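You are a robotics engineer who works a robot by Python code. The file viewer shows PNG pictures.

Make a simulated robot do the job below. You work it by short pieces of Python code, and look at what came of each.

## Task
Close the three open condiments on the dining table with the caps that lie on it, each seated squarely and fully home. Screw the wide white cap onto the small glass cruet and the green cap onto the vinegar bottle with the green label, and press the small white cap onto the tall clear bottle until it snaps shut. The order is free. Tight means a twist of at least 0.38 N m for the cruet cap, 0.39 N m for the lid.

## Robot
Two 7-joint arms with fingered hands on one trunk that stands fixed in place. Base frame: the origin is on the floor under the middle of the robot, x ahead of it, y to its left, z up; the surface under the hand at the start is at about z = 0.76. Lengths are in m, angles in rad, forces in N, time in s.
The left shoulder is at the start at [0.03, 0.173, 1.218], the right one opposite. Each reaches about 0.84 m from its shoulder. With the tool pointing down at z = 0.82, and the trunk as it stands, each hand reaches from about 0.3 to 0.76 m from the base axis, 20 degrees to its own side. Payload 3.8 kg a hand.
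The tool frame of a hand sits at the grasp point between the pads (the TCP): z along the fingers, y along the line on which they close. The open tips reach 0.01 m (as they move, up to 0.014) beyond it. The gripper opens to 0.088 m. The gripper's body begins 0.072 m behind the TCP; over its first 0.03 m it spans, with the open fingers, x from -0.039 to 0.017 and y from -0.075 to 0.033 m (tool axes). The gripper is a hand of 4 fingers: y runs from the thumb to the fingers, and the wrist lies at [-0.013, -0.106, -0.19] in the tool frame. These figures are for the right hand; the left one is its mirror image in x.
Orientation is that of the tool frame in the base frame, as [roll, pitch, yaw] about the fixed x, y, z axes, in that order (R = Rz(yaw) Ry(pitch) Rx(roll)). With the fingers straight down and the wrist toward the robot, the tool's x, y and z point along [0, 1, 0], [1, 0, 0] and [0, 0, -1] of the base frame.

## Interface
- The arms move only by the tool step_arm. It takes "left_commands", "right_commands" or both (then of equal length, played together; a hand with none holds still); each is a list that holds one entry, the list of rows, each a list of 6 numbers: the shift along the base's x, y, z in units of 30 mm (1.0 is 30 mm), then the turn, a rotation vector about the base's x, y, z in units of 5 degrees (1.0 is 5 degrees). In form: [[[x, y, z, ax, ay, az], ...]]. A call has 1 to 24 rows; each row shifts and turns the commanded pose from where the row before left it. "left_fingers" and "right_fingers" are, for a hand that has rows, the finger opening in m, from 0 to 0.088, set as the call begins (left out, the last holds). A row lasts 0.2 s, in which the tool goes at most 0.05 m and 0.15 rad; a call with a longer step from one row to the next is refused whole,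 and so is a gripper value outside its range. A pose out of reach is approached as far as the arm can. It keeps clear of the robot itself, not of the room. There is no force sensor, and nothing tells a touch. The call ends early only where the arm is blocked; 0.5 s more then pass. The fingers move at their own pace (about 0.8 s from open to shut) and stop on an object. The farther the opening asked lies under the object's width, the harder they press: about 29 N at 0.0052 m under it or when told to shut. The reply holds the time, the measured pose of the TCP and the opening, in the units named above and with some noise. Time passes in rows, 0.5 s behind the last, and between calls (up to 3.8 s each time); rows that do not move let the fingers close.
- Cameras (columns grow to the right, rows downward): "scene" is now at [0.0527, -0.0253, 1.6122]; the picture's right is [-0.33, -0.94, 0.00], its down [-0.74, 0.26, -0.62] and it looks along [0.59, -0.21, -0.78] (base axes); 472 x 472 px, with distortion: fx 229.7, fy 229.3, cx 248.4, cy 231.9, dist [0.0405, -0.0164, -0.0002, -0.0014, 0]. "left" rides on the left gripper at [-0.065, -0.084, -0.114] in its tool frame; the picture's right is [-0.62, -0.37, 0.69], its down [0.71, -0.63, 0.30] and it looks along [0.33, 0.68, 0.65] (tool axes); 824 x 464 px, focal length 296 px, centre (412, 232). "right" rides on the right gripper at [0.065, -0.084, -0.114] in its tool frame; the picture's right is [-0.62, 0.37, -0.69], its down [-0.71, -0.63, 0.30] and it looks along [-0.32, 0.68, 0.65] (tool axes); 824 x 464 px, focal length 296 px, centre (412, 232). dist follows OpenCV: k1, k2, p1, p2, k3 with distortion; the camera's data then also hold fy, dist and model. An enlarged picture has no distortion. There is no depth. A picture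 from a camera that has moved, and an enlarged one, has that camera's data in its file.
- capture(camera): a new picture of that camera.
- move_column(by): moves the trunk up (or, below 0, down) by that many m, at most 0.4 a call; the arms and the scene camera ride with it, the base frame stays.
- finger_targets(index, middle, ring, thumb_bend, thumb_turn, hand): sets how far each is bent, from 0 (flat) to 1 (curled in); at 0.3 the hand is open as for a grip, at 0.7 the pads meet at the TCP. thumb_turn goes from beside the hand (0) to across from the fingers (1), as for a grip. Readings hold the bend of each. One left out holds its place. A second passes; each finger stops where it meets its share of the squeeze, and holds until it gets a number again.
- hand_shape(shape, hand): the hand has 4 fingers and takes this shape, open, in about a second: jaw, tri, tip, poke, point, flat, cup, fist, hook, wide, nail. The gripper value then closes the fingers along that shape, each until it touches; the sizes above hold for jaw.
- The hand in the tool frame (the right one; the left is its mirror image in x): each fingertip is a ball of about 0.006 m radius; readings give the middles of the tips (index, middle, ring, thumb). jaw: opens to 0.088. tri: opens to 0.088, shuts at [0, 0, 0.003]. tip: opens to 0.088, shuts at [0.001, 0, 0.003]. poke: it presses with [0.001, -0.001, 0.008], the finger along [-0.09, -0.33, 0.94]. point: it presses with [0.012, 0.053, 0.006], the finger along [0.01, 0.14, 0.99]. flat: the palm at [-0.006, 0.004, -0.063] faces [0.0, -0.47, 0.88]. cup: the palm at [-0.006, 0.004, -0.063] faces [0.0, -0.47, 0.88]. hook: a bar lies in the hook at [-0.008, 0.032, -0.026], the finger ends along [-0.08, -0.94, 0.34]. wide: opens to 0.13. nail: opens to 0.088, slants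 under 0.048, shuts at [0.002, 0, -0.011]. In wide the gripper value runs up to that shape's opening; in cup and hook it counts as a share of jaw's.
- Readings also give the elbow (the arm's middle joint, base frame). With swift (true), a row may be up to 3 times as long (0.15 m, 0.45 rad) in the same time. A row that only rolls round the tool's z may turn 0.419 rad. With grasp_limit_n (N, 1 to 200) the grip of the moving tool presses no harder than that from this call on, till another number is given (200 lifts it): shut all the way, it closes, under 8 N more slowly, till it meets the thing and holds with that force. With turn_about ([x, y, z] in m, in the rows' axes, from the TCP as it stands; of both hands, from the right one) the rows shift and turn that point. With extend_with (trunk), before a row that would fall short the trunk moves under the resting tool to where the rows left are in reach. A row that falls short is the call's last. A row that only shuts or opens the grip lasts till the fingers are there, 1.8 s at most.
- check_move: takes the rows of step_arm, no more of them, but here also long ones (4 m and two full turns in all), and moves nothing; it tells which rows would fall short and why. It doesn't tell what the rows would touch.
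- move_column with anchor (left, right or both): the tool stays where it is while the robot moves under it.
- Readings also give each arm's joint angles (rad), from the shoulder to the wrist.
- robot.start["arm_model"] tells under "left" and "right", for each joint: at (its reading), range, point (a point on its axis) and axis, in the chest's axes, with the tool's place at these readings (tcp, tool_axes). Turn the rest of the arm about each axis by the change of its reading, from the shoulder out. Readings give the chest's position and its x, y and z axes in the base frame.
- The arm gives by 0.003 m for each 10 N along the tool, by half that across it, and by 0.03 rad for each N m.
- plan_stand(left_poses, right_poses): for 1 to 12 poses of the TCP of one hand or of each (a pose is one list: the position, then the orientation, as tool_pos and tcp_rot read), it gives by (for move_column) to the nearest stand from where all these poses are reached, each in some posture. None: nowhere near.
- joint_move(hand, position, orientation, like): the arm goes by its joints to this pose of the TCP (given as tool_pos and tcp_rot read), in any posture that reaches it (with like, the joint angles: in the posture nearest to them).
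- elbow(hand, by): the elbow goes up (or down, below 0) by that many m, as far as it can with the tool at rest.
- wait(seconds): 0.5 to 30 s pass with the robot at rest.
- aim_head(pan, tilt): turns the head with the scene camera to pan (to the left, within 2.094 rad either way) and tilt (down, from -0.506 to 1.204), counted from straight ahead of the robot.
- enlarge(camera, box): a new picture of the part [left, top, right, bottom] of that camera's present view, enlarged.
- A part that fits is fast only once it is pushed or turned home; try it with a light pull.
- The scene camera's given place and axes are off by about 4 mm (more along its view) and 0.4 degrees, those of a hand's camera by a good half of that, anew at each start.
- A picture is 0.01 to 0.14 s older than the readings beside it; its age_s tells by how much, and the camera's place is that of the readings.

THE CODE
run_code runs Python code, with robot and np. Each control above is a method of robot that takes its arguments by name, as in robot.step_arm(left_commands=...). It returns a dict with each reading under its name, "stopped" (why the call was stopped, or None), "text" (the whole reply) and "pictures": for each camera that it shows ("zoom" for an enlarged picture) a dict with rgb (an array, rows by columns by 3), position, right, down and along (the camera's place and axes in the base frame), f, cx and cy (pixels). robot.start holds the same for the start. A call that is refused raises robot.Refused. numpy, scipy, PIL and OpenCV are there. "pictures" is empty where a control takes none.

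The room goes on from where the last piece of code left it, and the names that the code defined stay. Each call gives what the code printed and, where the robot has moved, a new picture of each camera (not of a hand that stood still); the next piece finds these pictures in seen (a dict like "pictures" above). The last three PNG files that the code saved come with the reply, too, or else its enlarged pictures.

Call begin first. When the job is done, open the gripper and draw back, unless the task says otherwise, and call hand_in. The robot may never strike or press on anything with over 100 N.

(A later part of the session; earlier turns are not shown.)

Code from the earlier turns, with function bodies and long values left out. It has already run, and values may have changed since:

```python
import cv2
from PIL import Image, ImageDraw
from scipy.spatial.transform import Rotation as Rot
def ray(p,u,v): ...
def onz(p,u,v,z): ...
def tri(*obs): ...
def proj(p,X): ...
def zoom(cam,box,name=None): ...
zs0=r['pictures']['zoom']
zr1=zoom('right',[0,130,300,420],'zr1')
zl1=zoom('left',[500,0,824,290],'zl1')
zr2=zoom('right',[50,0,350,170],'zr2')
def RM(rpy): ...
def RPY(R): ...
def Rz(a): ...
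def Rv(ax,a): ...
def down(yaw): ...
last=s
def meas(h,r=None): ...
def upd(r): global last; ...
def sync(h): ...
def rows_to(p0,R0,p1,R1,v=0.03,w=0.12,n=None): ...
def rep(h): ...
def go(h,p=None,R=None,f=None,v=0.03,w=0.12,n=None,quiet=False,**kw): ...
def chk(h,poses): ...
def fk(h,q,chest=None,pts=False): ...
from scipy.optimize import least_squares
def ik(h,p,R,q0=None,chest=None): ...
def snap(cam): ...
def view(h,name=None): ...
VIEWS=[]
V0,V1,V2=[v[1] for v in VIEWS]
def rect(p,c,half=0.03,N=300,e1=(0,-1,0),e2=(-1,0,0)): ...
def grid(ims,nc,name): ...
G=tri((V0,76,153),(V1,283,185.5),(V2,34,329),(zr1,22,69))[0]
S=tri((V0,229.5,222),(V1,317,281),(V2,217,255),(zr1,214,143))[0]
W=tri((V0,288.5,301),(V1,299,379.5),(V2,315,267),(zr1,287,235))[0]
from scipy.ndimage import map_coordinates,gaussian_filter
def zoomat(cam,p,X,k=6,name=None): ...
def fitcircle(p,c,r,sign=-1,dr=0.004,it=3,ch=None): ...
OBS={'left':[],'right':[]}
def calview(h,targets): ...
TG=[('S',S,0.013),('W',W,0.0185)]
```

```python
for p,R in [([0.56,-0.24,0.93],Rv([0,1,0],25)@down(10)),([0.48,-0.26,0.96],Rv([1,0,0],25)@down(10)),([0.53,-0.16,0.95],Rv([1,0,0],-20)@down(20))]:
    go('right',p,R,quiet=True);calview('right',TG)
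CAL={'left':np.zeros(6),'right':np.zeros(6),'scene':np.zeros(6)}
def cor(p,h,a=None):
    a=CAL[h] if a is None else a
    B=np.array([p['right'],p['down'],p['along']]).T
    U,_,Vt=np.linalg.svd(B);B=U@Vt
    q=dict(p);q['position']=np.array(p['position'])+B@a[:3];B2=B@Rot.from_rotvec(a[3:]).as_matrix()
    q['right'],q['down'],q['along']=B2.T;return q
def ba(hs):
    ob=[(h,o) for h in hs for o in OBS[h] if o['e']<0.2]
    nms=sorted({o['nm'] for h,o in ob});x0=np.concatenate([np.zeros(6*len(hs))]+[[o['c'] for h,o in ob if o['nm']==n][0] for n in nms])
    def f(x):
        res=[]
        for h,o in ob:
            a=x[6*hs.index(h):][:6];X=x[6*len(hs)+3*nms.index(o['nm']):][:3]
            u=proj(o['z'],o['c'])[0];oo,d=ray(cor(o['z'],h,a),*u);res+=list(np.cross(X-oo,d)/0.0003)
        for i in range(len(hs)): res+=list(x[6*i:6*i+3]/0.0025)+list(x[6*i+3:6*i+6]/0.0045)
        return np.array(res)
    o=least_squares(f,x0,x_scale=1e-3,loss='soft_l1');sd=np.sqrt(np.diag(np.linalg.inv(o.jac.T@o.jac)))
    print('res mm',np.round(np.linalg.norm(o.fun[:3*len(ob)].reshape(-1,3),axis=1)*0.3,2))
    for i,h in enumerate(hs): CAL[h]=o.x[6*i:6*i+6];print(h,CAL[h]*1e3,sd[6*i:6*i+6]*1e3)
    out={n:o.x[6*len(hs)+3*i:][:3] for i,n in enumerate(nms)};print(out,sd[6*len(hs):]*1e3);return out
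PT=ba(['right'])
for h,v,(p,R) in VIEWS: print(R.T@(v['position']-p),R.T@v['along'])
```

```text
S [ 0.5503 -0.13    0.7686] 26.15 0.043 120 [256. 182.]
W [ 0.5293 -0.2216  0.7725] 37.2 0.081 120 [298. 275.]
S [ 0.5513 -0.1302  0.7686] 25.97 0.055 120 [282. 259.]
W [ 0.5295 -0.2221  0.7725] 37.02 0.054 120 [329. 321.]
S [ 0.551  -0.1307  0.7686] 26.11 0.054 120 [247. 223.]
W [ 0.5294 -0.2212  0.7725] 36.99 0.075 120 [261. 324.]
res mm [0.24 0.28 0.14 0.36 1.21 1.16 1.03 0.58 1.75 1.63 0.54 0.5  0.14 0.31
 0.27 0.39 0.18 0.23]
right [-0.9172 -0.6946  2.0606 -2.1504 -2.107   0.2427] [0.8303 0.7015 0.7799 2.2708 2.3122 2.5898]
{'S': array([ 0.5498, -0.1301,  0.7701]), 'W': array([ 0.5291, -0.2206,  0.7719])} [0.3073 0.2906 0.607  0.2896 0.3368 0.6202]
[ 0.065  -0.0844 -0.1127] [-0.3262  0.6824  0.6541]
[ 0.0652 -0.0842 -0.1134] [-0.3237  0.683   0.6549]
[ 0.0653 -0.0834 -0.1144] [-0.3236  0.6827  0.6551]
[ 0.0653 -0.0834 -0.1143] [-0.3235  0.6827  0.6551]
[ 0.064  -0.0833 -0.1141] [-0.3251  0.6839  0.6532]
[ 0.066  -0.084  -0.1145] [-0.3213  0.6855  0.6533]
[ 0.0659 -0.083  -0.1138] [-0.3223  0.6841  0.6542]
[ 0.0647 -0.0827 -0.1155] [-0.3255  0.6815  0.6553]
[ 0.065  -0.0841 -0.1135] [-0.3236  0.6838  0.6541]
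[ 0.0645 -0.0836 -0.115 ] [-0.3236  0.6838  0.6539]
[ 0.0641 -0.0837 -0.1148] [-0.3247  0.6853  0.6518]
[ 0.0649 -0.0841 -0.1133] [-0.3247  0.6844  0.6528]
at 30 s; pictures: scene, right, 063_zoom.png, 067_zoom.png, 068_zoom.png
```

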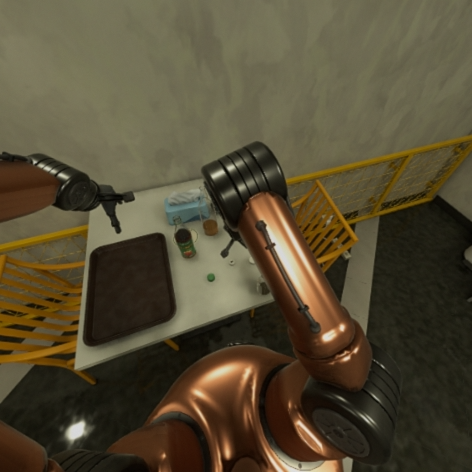

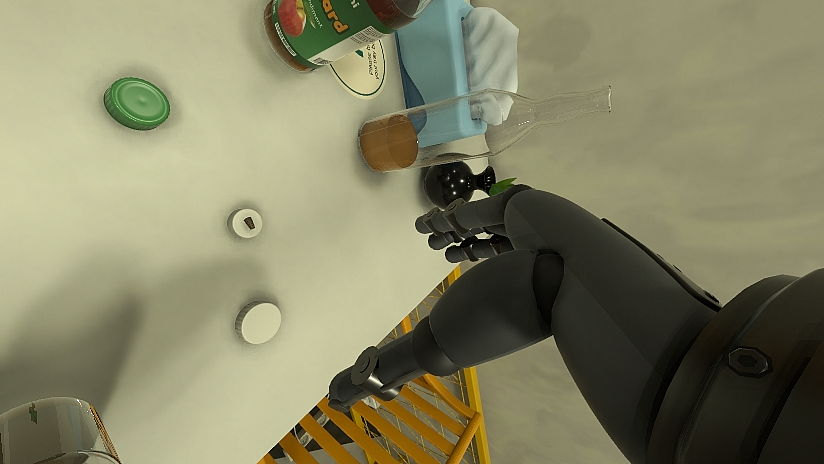

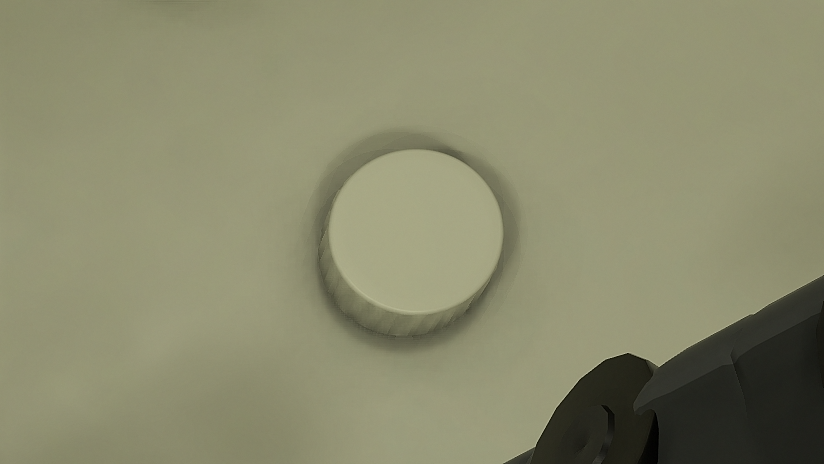

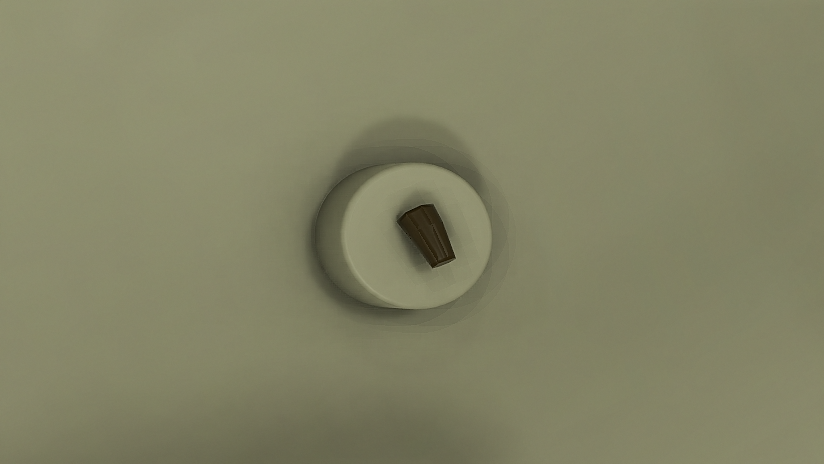

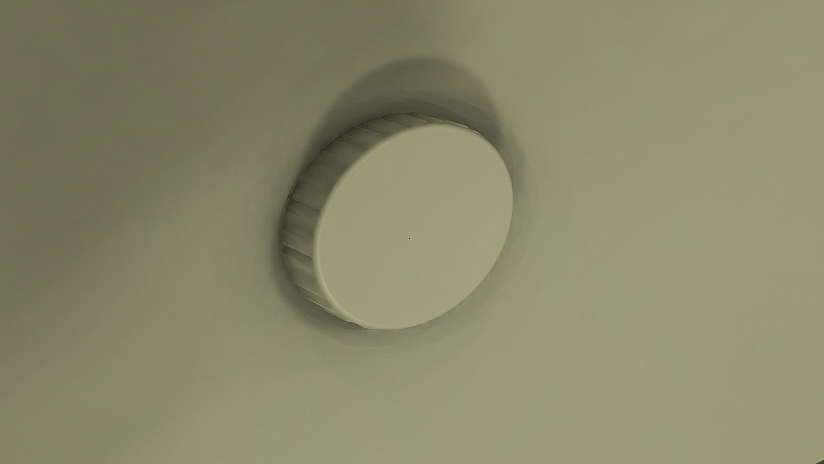

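```python
def mount(h):
    A=[(R.T@(v['position']-p),R.T@np.array([v['right'],v['down'],v['along']]).T) for hh,v,(p,R) in VIEWS if hh==h]
    return np.mean([a for a,b in A],0),Rot.from_matrix([b for a,b in A]).mean().as_matrix()
MT={'right':mount('right')};print(MT)
def viatool(z,h,tool):
    q=dict(z);p,R=tool;q['position']=p+R@MT[h][0];q['right'],q['down'],q['along']=(R@MT[h][1]).T;return q
keep=OBS['right']
alt=[]
for o in keep:
    z2=viatool(o['z'],'right',o['tool']);u=proj(o['z'],o['c'])[0]
    alt.append(dict(o,z=z2,c=onz(z2,*u,o['c'][2])))
OBS['right']=alt;ba(['right']);OBS['right']=keep;PT=ba(['right'])
for i in range(4):
    r=robot.capture(camera='right');print(r['pictures']['right']['position'],r['pictures']['right']['along'],r.get('right_tool_pos'),r['text'][:200])
for i in range(4):
    r=upd(robot.wait(seconds=0.5));print(r['right_tool_pos'],r['right_tcp_rot'],r['right_joint angles'],fk('right',r['right_joint angles'])[0])
```

```text
{'right': (array([ 0.065 , -0.0837, -0.1141]), array([[-0.6204, -0.7142, -0.324 ],
       [ 0.3683, -0.6301,  0.6836],
       [-0.6924,  0.3048,  0.654 ]]))}
res mm [1.84 1.71 0.36 0.3  1.07 0.96 1.26 1.28 0.36 0.59 0.12 0.16 0.13 0.34
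 0.44 0.31 1.06 1.21]
right [ 0.1115 -2.4179  1.5754  1.9292 -2.1302 -7.9883] [0.698  0.7074 0.7504 2.5925 2.056  2.2878]
{'S': array([ 0.5503, -0.1292,  0.7718]), 'W': array([ 0.5304, -0.2197,  0.7743])} [0.316  0.3422 0.8753 0.3263 0.2744 0.7372]
res mm [0.24 0.28 0.14 0.36 1.21 1.16 1.03 0.58 1.75 1.63 0.54 0.5  0.14 0.31
 0.27 0.39 0.18 0.23]
right [-0.9172 -0.6946  2.0606 -2.1504 -2.107   0.2427] [0.8303 0.7015 0.7799 2.2708 2.3122 2.5898]
{'S': array([ 0.5498, -0.1301,  0.7701]), 'W': array([ 0.5291, -0.2206,  0.7719])} [0.3073 0.2906 0.607  0.2896 0.3368 0.6202]
[ 0.4286 -0.0886  1.0446] [ 0.7551 -0.2934 -0.5863] None taken
[ 0.4286 -0.0886  1.0446] [ 0.7551 -0.2934 -0.5863] None taken
[ 0.4286 -0.0886  1.0446] [ 0.7551 -0.2934 -0.5863] None taken
[ 0.4286 -0.0886  1.0446] [ 0.7551 -0.2934 -0.5863] None taken
[0.5299, -0.1581, 0.9496] [-3.022, 0.328, 1.934] [-0.538, 1.004, -0.661, 1.93, -0.054, -0.22, -0.213] [ 0.5293 -0.1587  0.95  ]
[0.5299, -0.158, 0.9496] [-3.022, 0.328, 1.934] [-0.538, 1.004, -0.661, 1.93, -0.054, -0.22, -0.213] [ 0.5293 -0.1587  0.95  ]
[0.5299, -0.158, 0.9496] [-3.022, 0.328, 1.934] [-0.538, 1.004, -0.661, 1.93, -0.054, -0.22, -0.213] [ 0.5293 -0.1587  0.95  ]
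[0.5299, -0.158, 0.9496] [-3.022, 0.328, 1.934] [-0.538, 1.004, -0.661, 1.93, -0.054, -0.22, -0.213] [ 0.5293 -0.1587  0.95  ]
at 32 s; pictures: scene
```

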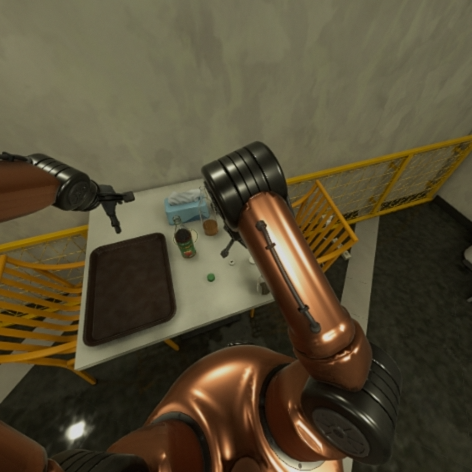

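```python
def C(p,h): return cor(p,h)
v=snap('right')
zt1=zoomat('right',v,[0.7474,-0.091,1.01],k=6)
zt2=zoomat('right',v,[0.7474,-0.091,0.90],k=2.5)
go('right',[0.50,-0.17,0.97],down(50),quiet=True);upd(robot.wait(seconds=0.5))
v=snap('right');Va=v
zv1=zoomat('right',v,[0.6596,0.0307,0.985],k=6)
zt3=zoomat('right',v,[0.7474,-0.091,1.01],k=6)
def sideview(p,c,hw=0.04,hh=0.04,res=10000,tick=0.01):
    # rectify on the vertical plane through c facing the camera
    d=np.array(c)-p['position'];d[2]=0;d/=np.linalg.norm(d);e1=np.cross(d,[0,0,1]);e2=np.array([0,0,-1.])
    nx=int(2*hw*res);ny=int(2*hh*res)
    U,Vv=np.meshgrid((np.arange(nx)+.5)/res-hw,(np.arange(ny)+.5)/res-hh)
    X=np.array(c)+U[...,None]*e1+Vv[...,None]*e2
    uv=proj(p,X.reshape(-1,3)).reshape(ny,nx,2).astype(np.float32)-0.5
    im=cv2.remap(p['rgb'],uv[...,0],uv[...,1],cv2.INTER_CUBIC).copy()
    for z in np.arange(np.ceil((c[2]-hh)/tick)*tick,c[2]+hh,tick):
        y=int((c[2]+hh-z)*res);cv2.line(im,(0,y),(12,y),(255,0,0),1);cv2.putText(im,'%.3f'%z,(14,y+4),0,0.4,(255,0,0),1)
    for x in np.arange(-np.floor(hw/tick)*tick,hw,tick):
        xx=int((x+hw)*res);cv2.line(im,(xx,0),(xx,20 if abs(x)<1e-6 else 8),(255,0,0),1)
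    return im
grid([sideview(C(zt1,'right'),[0.7474,-0.091,1.01],0.03,0.04,7000),sideview(C(zt3,'right'),[0.7474,-0.091,1.01],0.03,0.04,7000),sideview(C(zv1,'right'),[0.6596,0.0307,0.985],0.03,0.04,7000)],3,'necks')
Image.fromarray(zt2['rgb']).save('tall.png')
```

```text
at 34 s; pictures: scene, right, necks.png, tall.png
```

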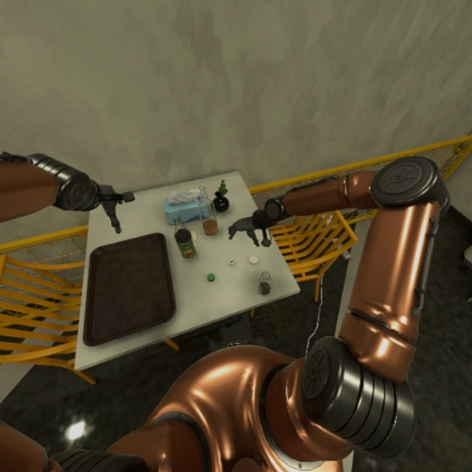

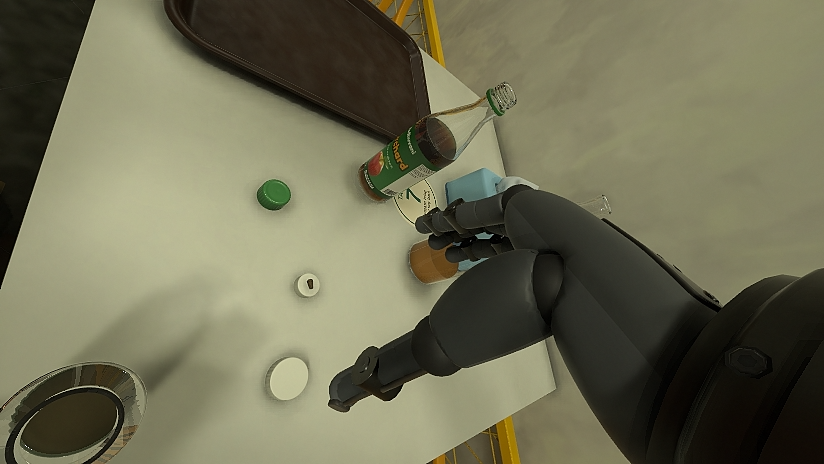

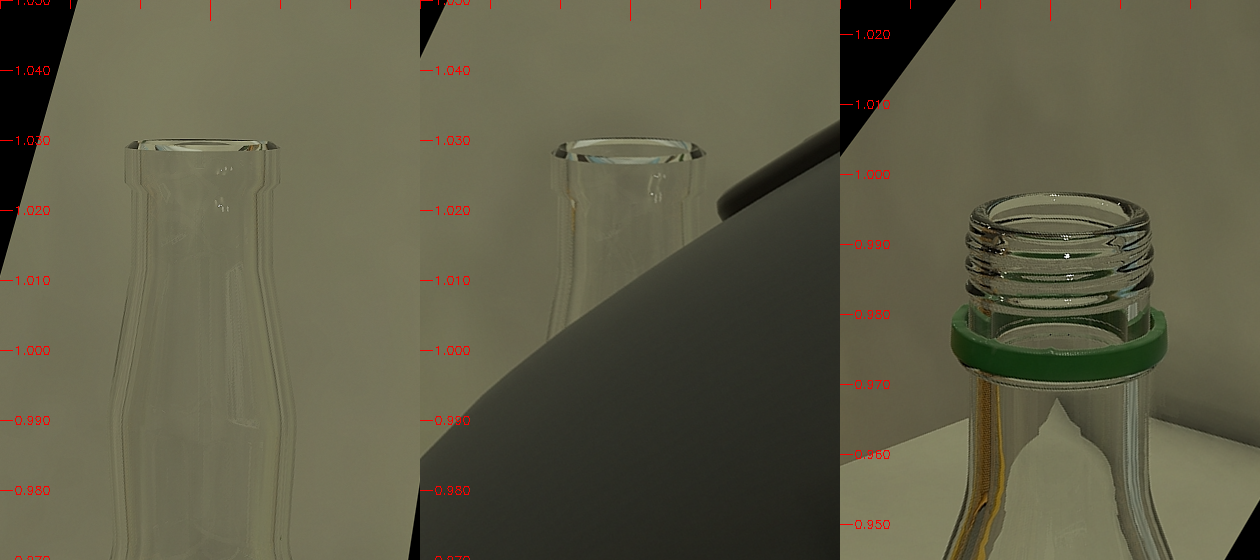

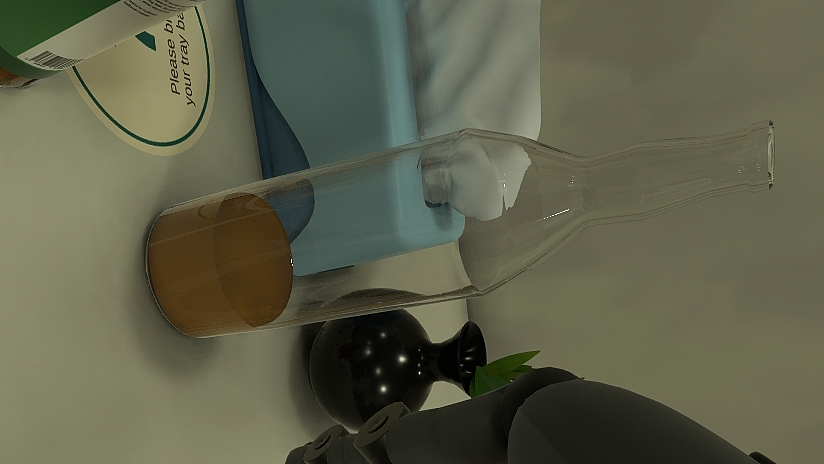

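```python
go('right',[0.50,-0.20,0.95],down(20),quiet=True)
upd(robot.hand_shape(shape='tri',hand='right'));print(last['right_fingertips'],last['right_bend'])
def fing(h,f,n=5,**kw):
    r=upd(robot.step_arm(**{h+'_commands':[[[0]*6]*n],h+'_fingers':float(f)},**kw));print(h,'ask',f,'gap',r[h+'_finger_gap'],r[h+'_fingertips'],r[h+'_bend']);return r
for f in (0.07,0.055,0.045,0.037,0.031,0.026): fing('right',f,4)
v=snap('right')
zoom('right',[310,190,530,340],'tips')
# table height from cap bottoms
o=OBS['right'][5];z=C(o['z'],'right');o2=OBS['right'][4];z2=C(o2['z'],'right')
def circ(im,p,c,r,col=(255,0,0),n=72,step=1):
    th=np.linspace(0,2*np.pi,n,endpoint=False)
    for u in proj(p,np.array(c)+r*np.stack([np.cos(th),np.sin(th),0*th],1)):
        cv2.circle(im,(int(round((u[0]-.5)*16)),int(round((u[1]-.5)*16))),16,col,-1,cv2.LINE_AA,4)
ims=[]
for o,nm,rr in [(OBS['right'][16],'S',0.0133),(OBS['right'][17],'W',0.019),(OBS['right'][14],'S',0.0133),(OBS['right'][15],'W',0.019)]:
    z=C(o['z'],'right');im=z['rgb'].copy();c,r_,_,_=fitcircle(z,PT[nm],o['r'])
    circ(im,z,c,r_);circ(im,z,c-[0,0,0.010],rr,(0,255,0));circ(im,z,c-[0,0,0.014],rr,(0,0,255));ims.append(im[:,180:640])
grid(ims,2,'h')
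```

```text
[[0.007, 0.0481, 0.002], [-0.0066, 0.0499, 0.0034], [-0.0205, -0.0059, -0.0411], [0.0, -0.0502, 0.0009]] [0.31, 0.3, 0.91, 0.3, 0.97]
right ask 0.07 gap 0.0697 [[0.0068, 0.0401, 0.0043], [-0.0067, 0.0408, 0.0025], [-0.0202, -0.0058, -0.0455], [0.0001, -0.0426, 0.0027]] [0.38, 0.38, 0.95, 0.39, 0.98]
right ask 0.055 gap 0.0549 [[0.007, 0.0329, 0.0046], [-0.0068, 0.0332, 0.0032], [-0.0202, -0.0058, -0.0455], [0.0004, -0.0344, 0.0026]] [0.45, 0.45, 0.95, 0.46, 0.99]
right ask 0.045 gap 0.0439 [[0.0072, 0.0278, 0.0028], [-0.0067, 0.0275, 0.0032], [-0.0211, -0.006, -0.0466], [-0.0002, -0.0292, 0.0019]] [0.5, 0.5, 0.95, 0.5, 1.0]
right ask 0.037 gap 0.0356 [[0.0065, 0.0242, 0.0022], [-0.0065, 0.0248, 0.0025], [-0.0214, -0.0059, -0.0459], [0.0, -0.0241, 0.0032]] [0.53, 0.54, 0.95, 0.55, 1.0]
right ask 0.031 gap 0.0311 [[0.0061, 0.0209, 0.0034], [-0.0065, 0.0226, 0.0026], [-0.0213, -0.006, -0.0473], [-0.0002, -0.0214, 0.0024]] [0.56, 0.56, 0.95, 0.56, 1.0]
right ask 0.026 gap 0.0247 [[0.0066, 0.0181, 0.0029], [-0.0069, 0.0191, 0.0032], [-0.0207, -0.0064, -0.0456], [0.0002, -0.0186, 0.002]] [0.58, 0.58, 0.95, 0.59, 1.0]
at 44 s; pictures: scene, right, tips.png, h.png
```

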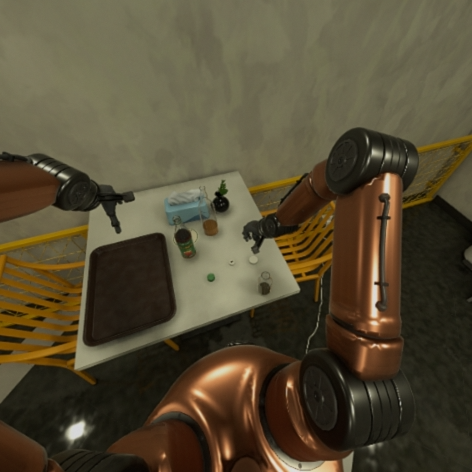

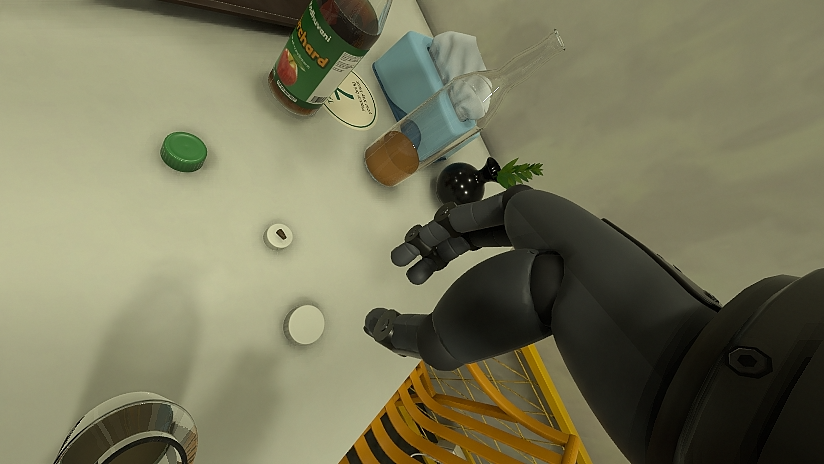

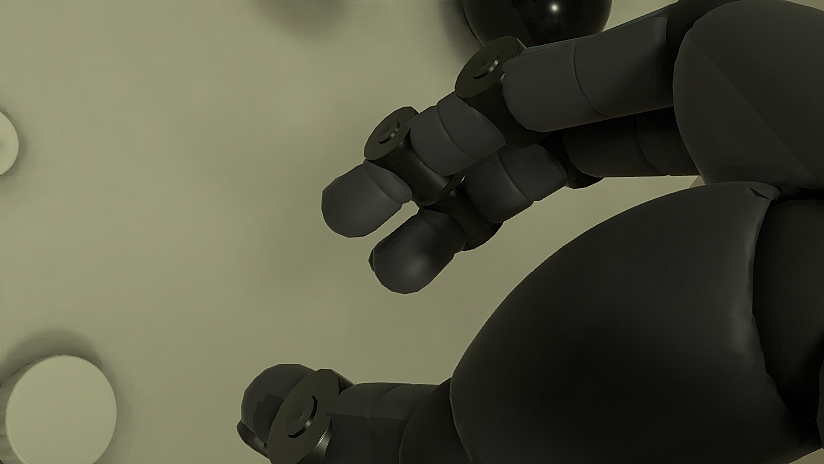

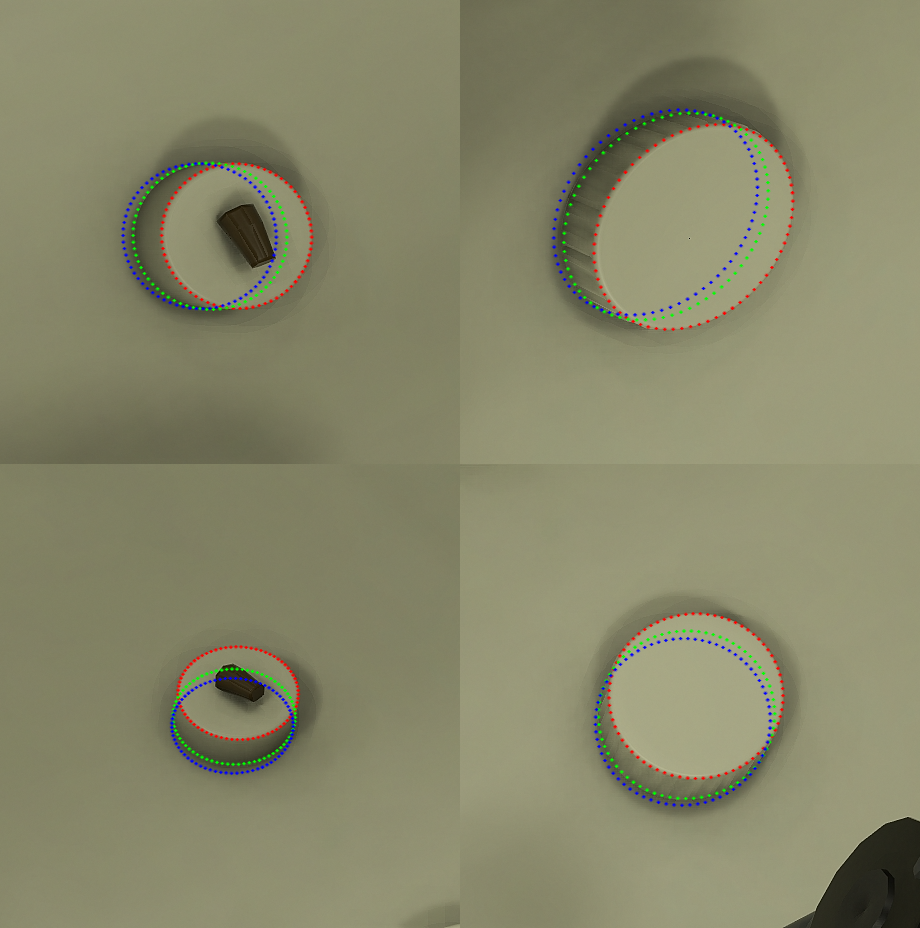

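```python
def side(h,phi,th):
    a,b=np.radians(phi),np.radians(th)
    z=np.array([np.cos(a)*np.cos(b),np.sin(a)*np.cos(b),-np.sin(b)]);y=np.array([-np.sin(a),np.cos(a),0])*(1 if h=='left' else -1)
    return np.array([np.cross(y,z),y,z]).T
CR=np.array([0.3911,-0.2136,0.879]);VI=np.array([0.6596,0.0297,0.995]);TA=np.array([0.7474,-0.0905,1.030])
for nm,p in [('cruet',np.r_[CR[:2],0.81]),('vin',np.r_[VI[:2],0.84])]:
  for phi in (-120,-100,-80,-60,-30):
    for th in (10,25):
        q,e=ik('left',p,side('left',phi,th));_,_,J=fk('left',q,pts=True)
        print(nm,phi,th,np.round(q,2),round(e,3),'elbow',np.round(J[3],2),'wrist',np.round(J[5],2),np.round(J[6],2))
R=side('left',-100,20)
chk('left',[([0.45,0.05,1.05],Rv([1,0,0],-35)@down(0)),(np.r_[CR[:2],0.81]-R[:,2]*0.14,R),(np.r_[CR[:2],0.81],R)]);
```

```text
cruet -120 10 [-0.05  1.88  0.04  1.15 -1.45 -1.03  1.53] 0.001 elbow [0.33 0.11 1.1 ] wrist [0.39 0.   0.83] [ 0.4  -0.07  0.82]
cruet -120 25 [-0.04  1.74  0.12  1.37 -1.35 -0.76  1.24] 0.001 elbow [0.34 0.13 1.14] wrist [ 0.39 -0.01  0.88] [ 0.4  -0.07  0.86]
cruet -100 10 [ 0.13  1.9   0.23  1.41 -1.08 -0.99  1.  ] 0.001 elbow [0.32 0.16 1.08] wrist [ 0.32 -0.01  0.83] [ 0.35 -0.07  0.82]
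cruet -100 25 [ 0.    1.76  0.2   1.59 -0.75 -0.91  0.73] 0.001 elbow [0.34 0.14 1.13] wrist [ 0.32 -0.02  0.88] [ 0.35 -0.08  0.86]
cruet -80 10 [ 0.08  1.98  0.28  1.52 -0.67 -1.29  0.73] 0.001 elbow [0.31 0.13 1.06] wrist [ 0.25 -0.05  0.83] [ 0.31 -0.09  0.82]
cruet -80 25 [-0.16  1.82  0.19  1.67 -0.28 -1.28  0.67] 0.001 elbow [0.33 0.08 1.13] wrist [ 0.26 -0.06  0.88] [ 0.31 -0.1   0.86]
cruet -60 10 [-0.46  2.01  0.11  1.47  0.11 -1.65  1.07] 0.002 elbow [ 0.28 -0.    1.1 ] wrist [ 0.2  -0.1   0.83] [ 0.27 -0.13  0.82]
cruet -60 25 [-0.4   1.89  0.21  1.61  0.19 -1.52  0.79] 0.001 elbow [0.3  0.01 1.14] wrist [ 0.21 -0.11  0.88] [ 0.27 -0.14  0.86]
cruet -30 10 [-1.    2.01  0.    1.27  1.15 -1.47  1.23] 0.193 elbow [ 0.18 -0.1   1.14] wrist [ 0.18 -0.2   0.86] [ 0.24 -0.19  0.84]
cruet -30 25 [-0.67  2.01  0.33  1.28  0.84 -1.63  0.86] 0.001 elbow [ 0.24 -0.05  1.12] wrist [ 0.18 -0.22  0.88] [ 0.25 -0.21  0.86]
vin -120 10 [ 0.23  1.92 -0.54  0.23 -1.46 -1.23  2.39] 0.721 elbow [0.31 0.2  1.06] wrist [0.57 0.23 0.91] [0.59 0.17 0.89]
vin -120 25 [ 0.18  1.88 -0.63  0.23 -1.52 -1.16  2.31] 0.53 elbow [0.32 0.2  1.08] wrist [0.59 0.22 0.94] [0.61 0.16 0.91]
vin -100 10 [ 0.24  1.97 -0.47  0.23 -1.33 -1.1   2.34] 0.29 elbow [0.3  0.2  1.05] wrist [0.55 0.22 0.88] [0.59 0.17 0.87]
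vin -100 25 [ 0.19  1.92 -0.56  0.24 -1.41 -1.01  2.32] 0.102 elbow [0.31 0.2  1.06] wrist [0.57 0.22 0.92] [0.61 0.16 0.89]
vin -80 10 [ 0.25  1.82 -0.1   0.67 -1.21 -0.95  1.89] 0.002 elbow [0.32 0.21 1.08] wrist [0.52 0.2  0.86] [0.57 0.15 0.85]
vin -80 25 [ 0.23  1.63 -0.    0.95 -1.22 -0.71  1.61] 0.001 elbow [0.34 0.22 1.14] wrist [0.52 0.19 0.91] [0.57 0.14 0.89]
vin -60 10 [ 0.31  1.73  0.18  1.06 -0.75 -0.93  1.23] 0.001 elbow [0.33 0.23 1.11] wrist [0.47 0.14 0.86] [0.54 0.11 0.85]
vin -60 25 [ 0.21  1.58  0.1   1.23 -0.48 -0.79  1.01] 0.001 elbow [0.35 0.22 1.16] wrist [0.48 0.13 0.91] [0.54 0.11 0.89]
vin -30 10 [ 0.1   1.8   0.17  1.11  0.05 -1.26  0.94] 0.001 elbow [0.34 0.16 1.11] wrist [0.44 0.03 0.86] [0.51 0.04 0.85]
vin -30 25 [-0.07  1.65  0.    1.25  0.39 -1.08  0.85] 0.001 elbow [0.35 0.13 1.17] wrist [0.45 0.03 0.91] [0.52 0.04 0.89]
every row is in reach
left fingertips at the last pose, as now bent (base frame): [[0.438, -0.225, 0.814], [0.44, -0.221, 0.801], [0.441, -0.214, 0.789], [0.341, -0.205, 0.81]]
at 44 s; pictures: scene
```

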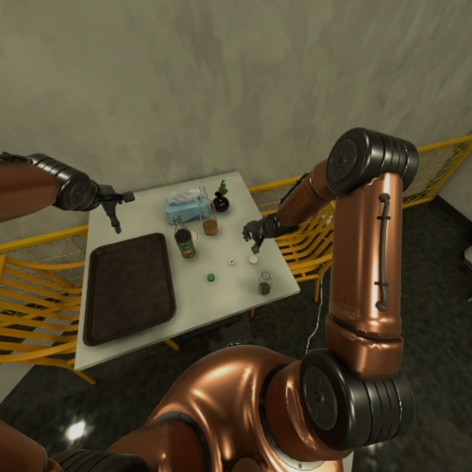

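```python
go('right',[0.53,-0.25,0.95],down(30),f=0.055,quiet=True)
RLc=side('left',-100,20)
go('left',[0.45,0.05,1.05],Rv([1,0,0],-35)@down(0))
go('left',[0.415,-0.08,0.90],RLc)
vl=view('left')
print(last['left_elbow'],last['chest position'])
```

```text
left pos [0.4502 0.0499 1.0501] err mm [ 0.2 -0.1  0.1] rot err mrad [-3.1 -2.9  3.3] gap 0.0878 q [-0.23, 0.565, -0.274, 2.318, -0.693, -0.52, 0.881]
left pos [ 0.4153 -0.078   0.9013] err mm [0.3 2.  1.3] rot err mrad [-2.4  5.4 -1. ] gap 0.0878 q [0.091, 1.349, -0.033, 1.937, -1.025, -1.091, 1.035]
left pos [ 0.4157 -0.0779  0.9015] err mm [0.7 2.1 1.5] rot err mrad [ 1.3  3.5 -0.2] gap 0.0878 q [0.091, 1.349, -0.033, 1.936, -1.023, -1.089, 1.035]
[0.3532, 0.2146, 1.2407] [0.0012, -0.0004, 1.2157]
at 49 s; pictures: scene, right, left
```

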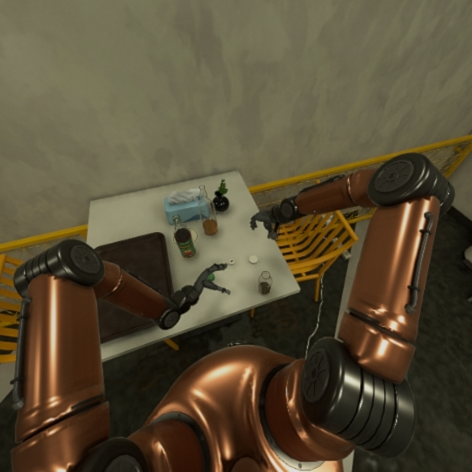

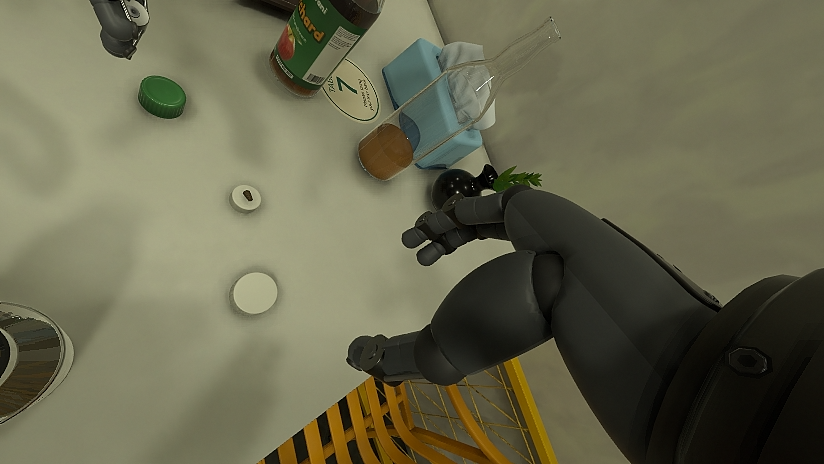

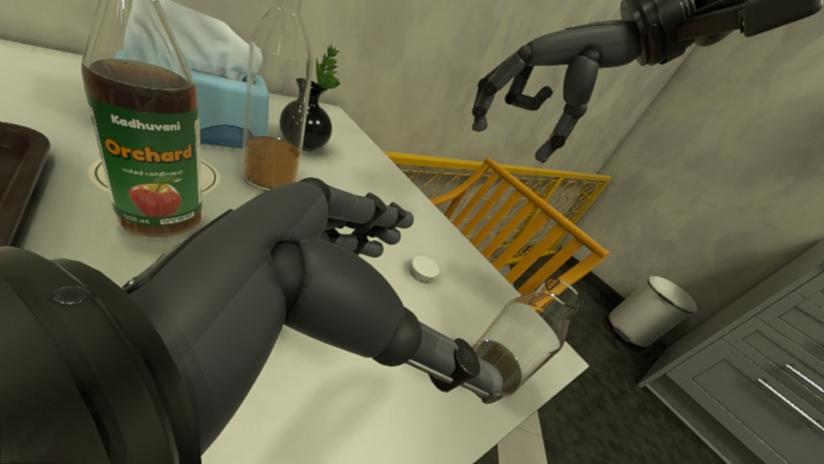

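```python
TG=[('S',PT['S'],0.013),('W',PT['W'],0.0185)]
calview('left',TG[1:])
zc1=zoomat('left',vl,[0.391,-0.2136,0.85],k=3.5)
zc1b=zoomat('left',vl,[0.391,-0.2136,0.87],k=6)
go('left',[0.44,-0.08,0.90],side('left',-75,20),quiet=True);calview('left',TG)
vl2=VIEWS[-1][1]
zc2=zoomat('left',vl2,[0.391,-0.2136,0.82],k=2)
go('left',[0.50,-0.06,0.90],side('left',-75,45),quiet=True);calview('left',TG)
vl3=VIEWS[-1][1]
grid([sideview(zc1,[0.391,-0.2136,0.83],0.04,0.07,5000),sideview(zc2,[0.391,-0.2136,0.83],0.04,0.07,5000),sideview(vl3,[0.391,-0.2136,0.83],0.04,0.07,5000)],3,'cruet')
Image.fromarray(zc1b['rgb']).save('cr2.png')
grid([cv2.resize(o['z']['rgb'],(412,232)) for o in OBS['left']],3,'cal')
```

```text
W [ 0.5321 -0.2247  0.7719] 37.49 0.148 120 [425. 268.]
S [ 0.5536 -0.1318  0.7701] 26.1 0.096 120 [409. 300.]
W [ 0.534  -0.2244  0.7719] 37.54 0.147 120 [486. 324.]
S [ 0.5518 -0.133   0.7701] 26.06 0.047 120 [496. 317.]
W [ 0.5318 -0.2249  0.7719] 37.32 0.076 120 [601. 323.]
at 53 s; pictures: scene, left, cruet.png, cr2.png, cal.png
```

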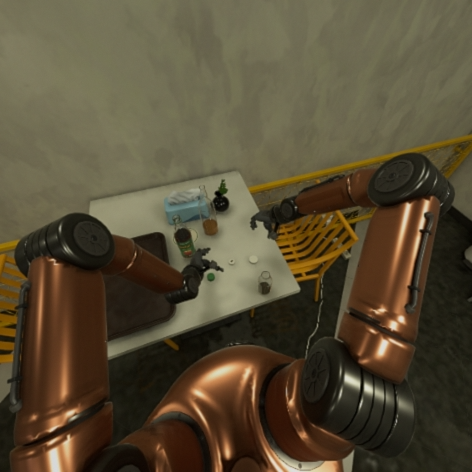

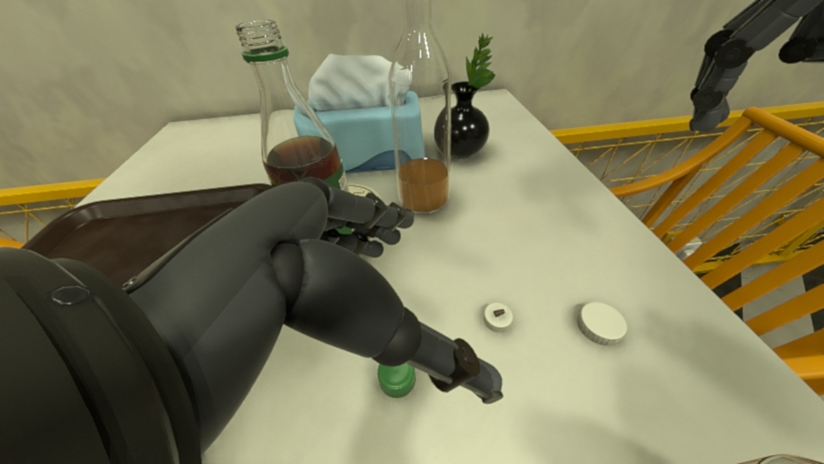

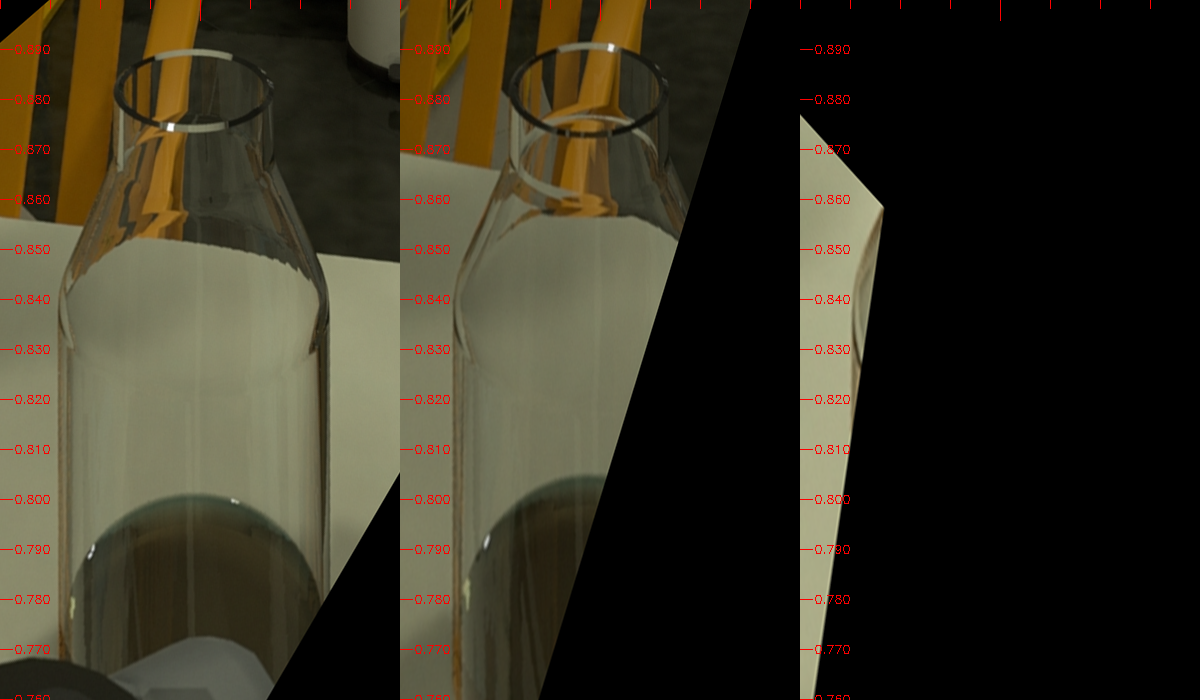

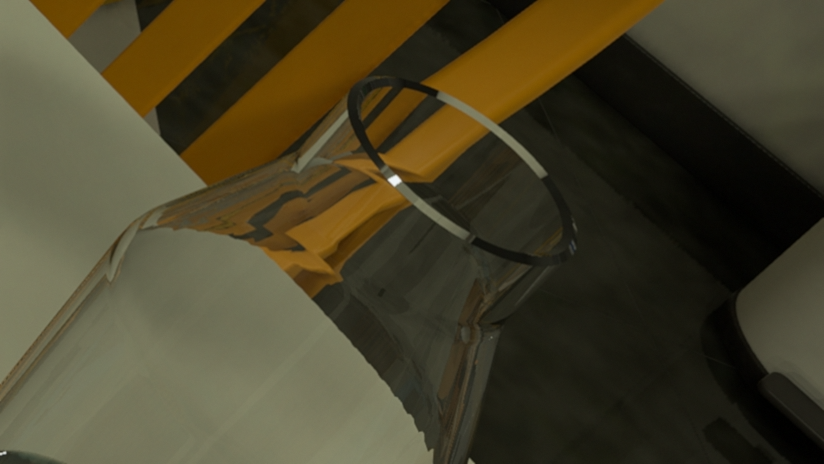

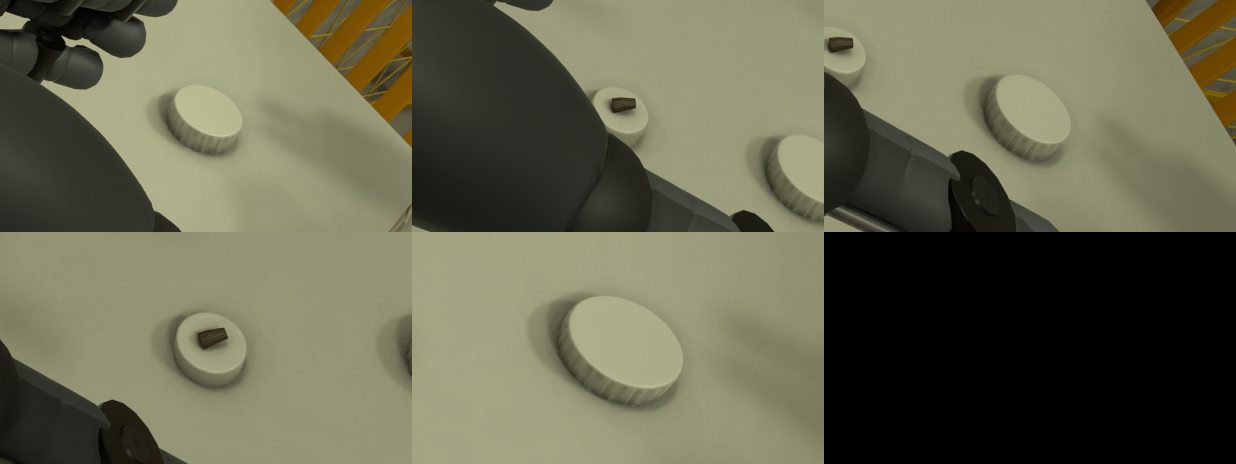

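```python
zv2=zoomat('left',vl3,VI-[0,0,0.008],k=6)
go('left',[0.50,-0.10,0.88],side('left',-110,50),quiet=True);calview('left',TG)
vl4=VIEWS[-1][1]
go('left',[0.46,0.0,1.0],side('left',-100,50),quiet=True);calview('left',TG)
vl5=VIEWS[-1][1]
zv3=zoomat('left',vl5,VI-[0,0,0.008],k=6);zt4=zoomat('left',vl5,TA-[0,0,0.008],k=6);zc3=zoomat('left',vl5,CR,k=6);zg1=zoomat('left',vl5,G,k=6)
PT=ba(['right','left'])
def show(items,name,nc=2,sc=0.75):
    ims=[]
    for p,cs in items:
        im=p['rgb'].copy()
        for c,r_ in cs: circ(im,p,c,r_,n=48)
        ims.append(cv2.resize(im,None,fx=sc,fy=sc,interpolation=cv2.INTER_AREA))
    grid(ims,nc,name)
show([(C(zv1,'right'),[(VI,0.0125)]),(C(zv2,'left'),[(VI,0.0125)]),(C(zv3,'left'),[(VI,0.0125)]),(C(zt4,'left'),[(TA,0.011)]),(C(zc1b,'left'),[(CR,0.016)]),(C(zc3,'left'),[(CR,0.016)])],'mouths')
```

```text
S [ 0.5485 -0.131   0.7701] 25.98 0.056 120 [427. 299.]
W [ 0.5286 -0.2231  0.7719] 37.27 0.07 120 [506. 253.]
S [ 0.5503 -0.1336  0.7701] 25.87 0.064 120 [486. 287.]
W [ 0.5305 -0.2255  0.7719] 37.18 0.09 120 [544. 264.]
res mm [0.73 0.65 0.36 0.5  1.23 1.3  1.16 0.87 1.26 1.   0.61 0.62 0.16 0.42
 0.49 0.45 0.16 0.2  0.08 0.71 1.04 0.29 0.38 1.71 1.35 0.35 0.04]
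right [-1.1717 -0.9611  1.962  -0.878  -2.1181 -1.0711] [0.9236 0.749  0.7138 2.3638 2.7576 2.5471]
left [-1.2896  1.4562  1.6894 -2.9297 -1.2627  3.8948] [0.8351 0.9825 0.7674 2.527  2.0755 2.1552]
{'S': array([ 0.5498, -0.1296,  0.77  ]), 'W': array([ 0.5293, -0.2201,  0.772 ])} [0.3237 0.3162 0.5501 0.3335 0.3563 0.5426]
at 58 s; pictures: scene, left, mouths.png
```

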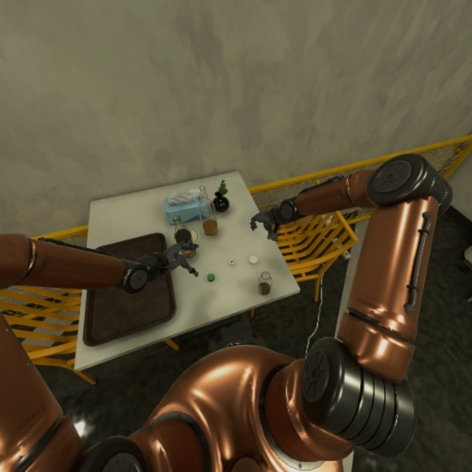

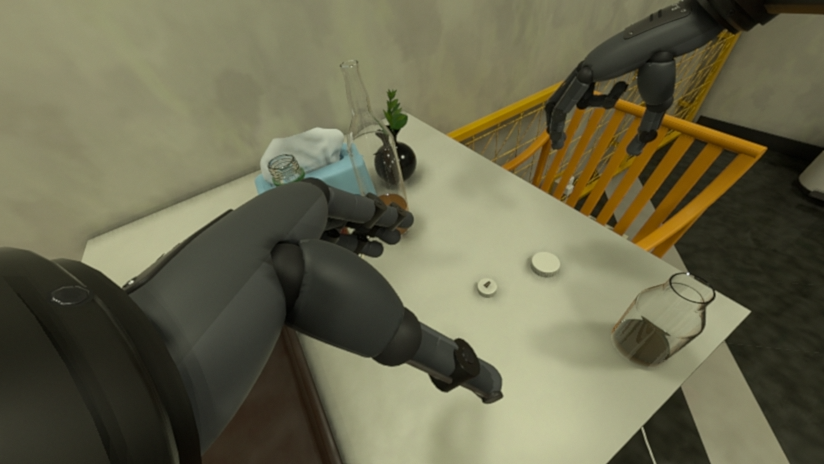

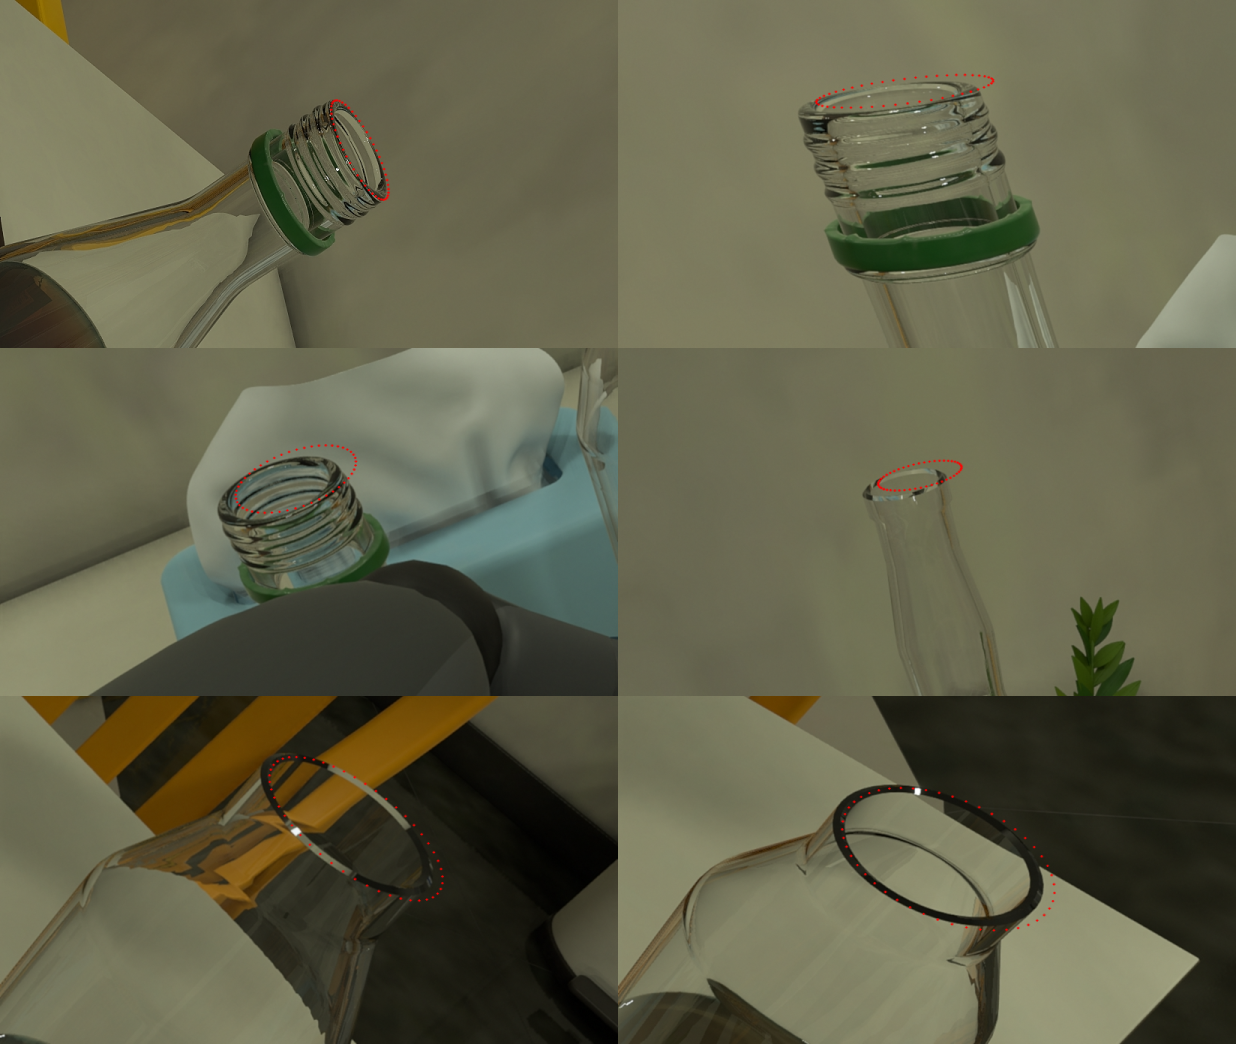

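```python
k=1/0.75
def gp(x,y,col,row): return ((x-618*col)*k,(y-348*row)*k)
VI,e=tri((C(zv1,'right'),*gp(357,152,0,0)),(C(zv2,'left'),*gp(890,98,1,0)),(C(zv3,'left'),*gp(282,490,0,1)));print(VI,e)
TA,e=tri((C(zt4,'left'),*gp(904,483,1,1)),(C(zt1,'right'),*proj(cor(zt1,'right',np.array([-0.9172,-0.6946,2.0606,-2.1504,-2.107,0.2427])/1e3),np.array([0.7474,-0.091,1.0298])+np.array([0,0.0011,0]))[0]),(C(zr2,'right'),665,45),(C(zl1,'left'),432,28));print(TA,e)
CR,e=tri((C(zc1b,'left'),*gp(347,825,0,2)),(C(zc3,'left'),*gp(938,855,1,2)),(C(V2,'right'),404,410),(C(zr1,'right'),68,384));print(CR,e)
G,e=tri((C(V0,'right'),75.5,152.5),(C(V1,'right'),283,185.5),(C(V2,'right'),35,329),(C(zr1,'right'),22,68));print(G,e)
show([(C(zv1,'right'),[(VI,0.0125)]),(C(zv2,'left'),[(VI,0.0125)]),(C(zt1,'right'),[(TA,0.011)]),(C(zt4,'left'),[(TA,0.011)]),(C(zc1b,'left'),[(CR,0.016)]),(C(zc3,'left'),[(CR,0.016)])],'mouths')
```

```text
[0.6627 0.0331 0.9931] [0.0005, 0.0008, 0.0008]
[ 0.7489 -0.0878  1.029 ] [0.0014, 0.0013, 0.0003, 0.001]
[ 0.3925 -0.2133  0.8782] [0.0005, 0.0005, 0.0013, 0.0007]
[ 0.5107 -0.0271  0.7708] [0.0008, 0.0019, 0.0016, 0.0022]
at 58 s; pictures: mouths.png
```

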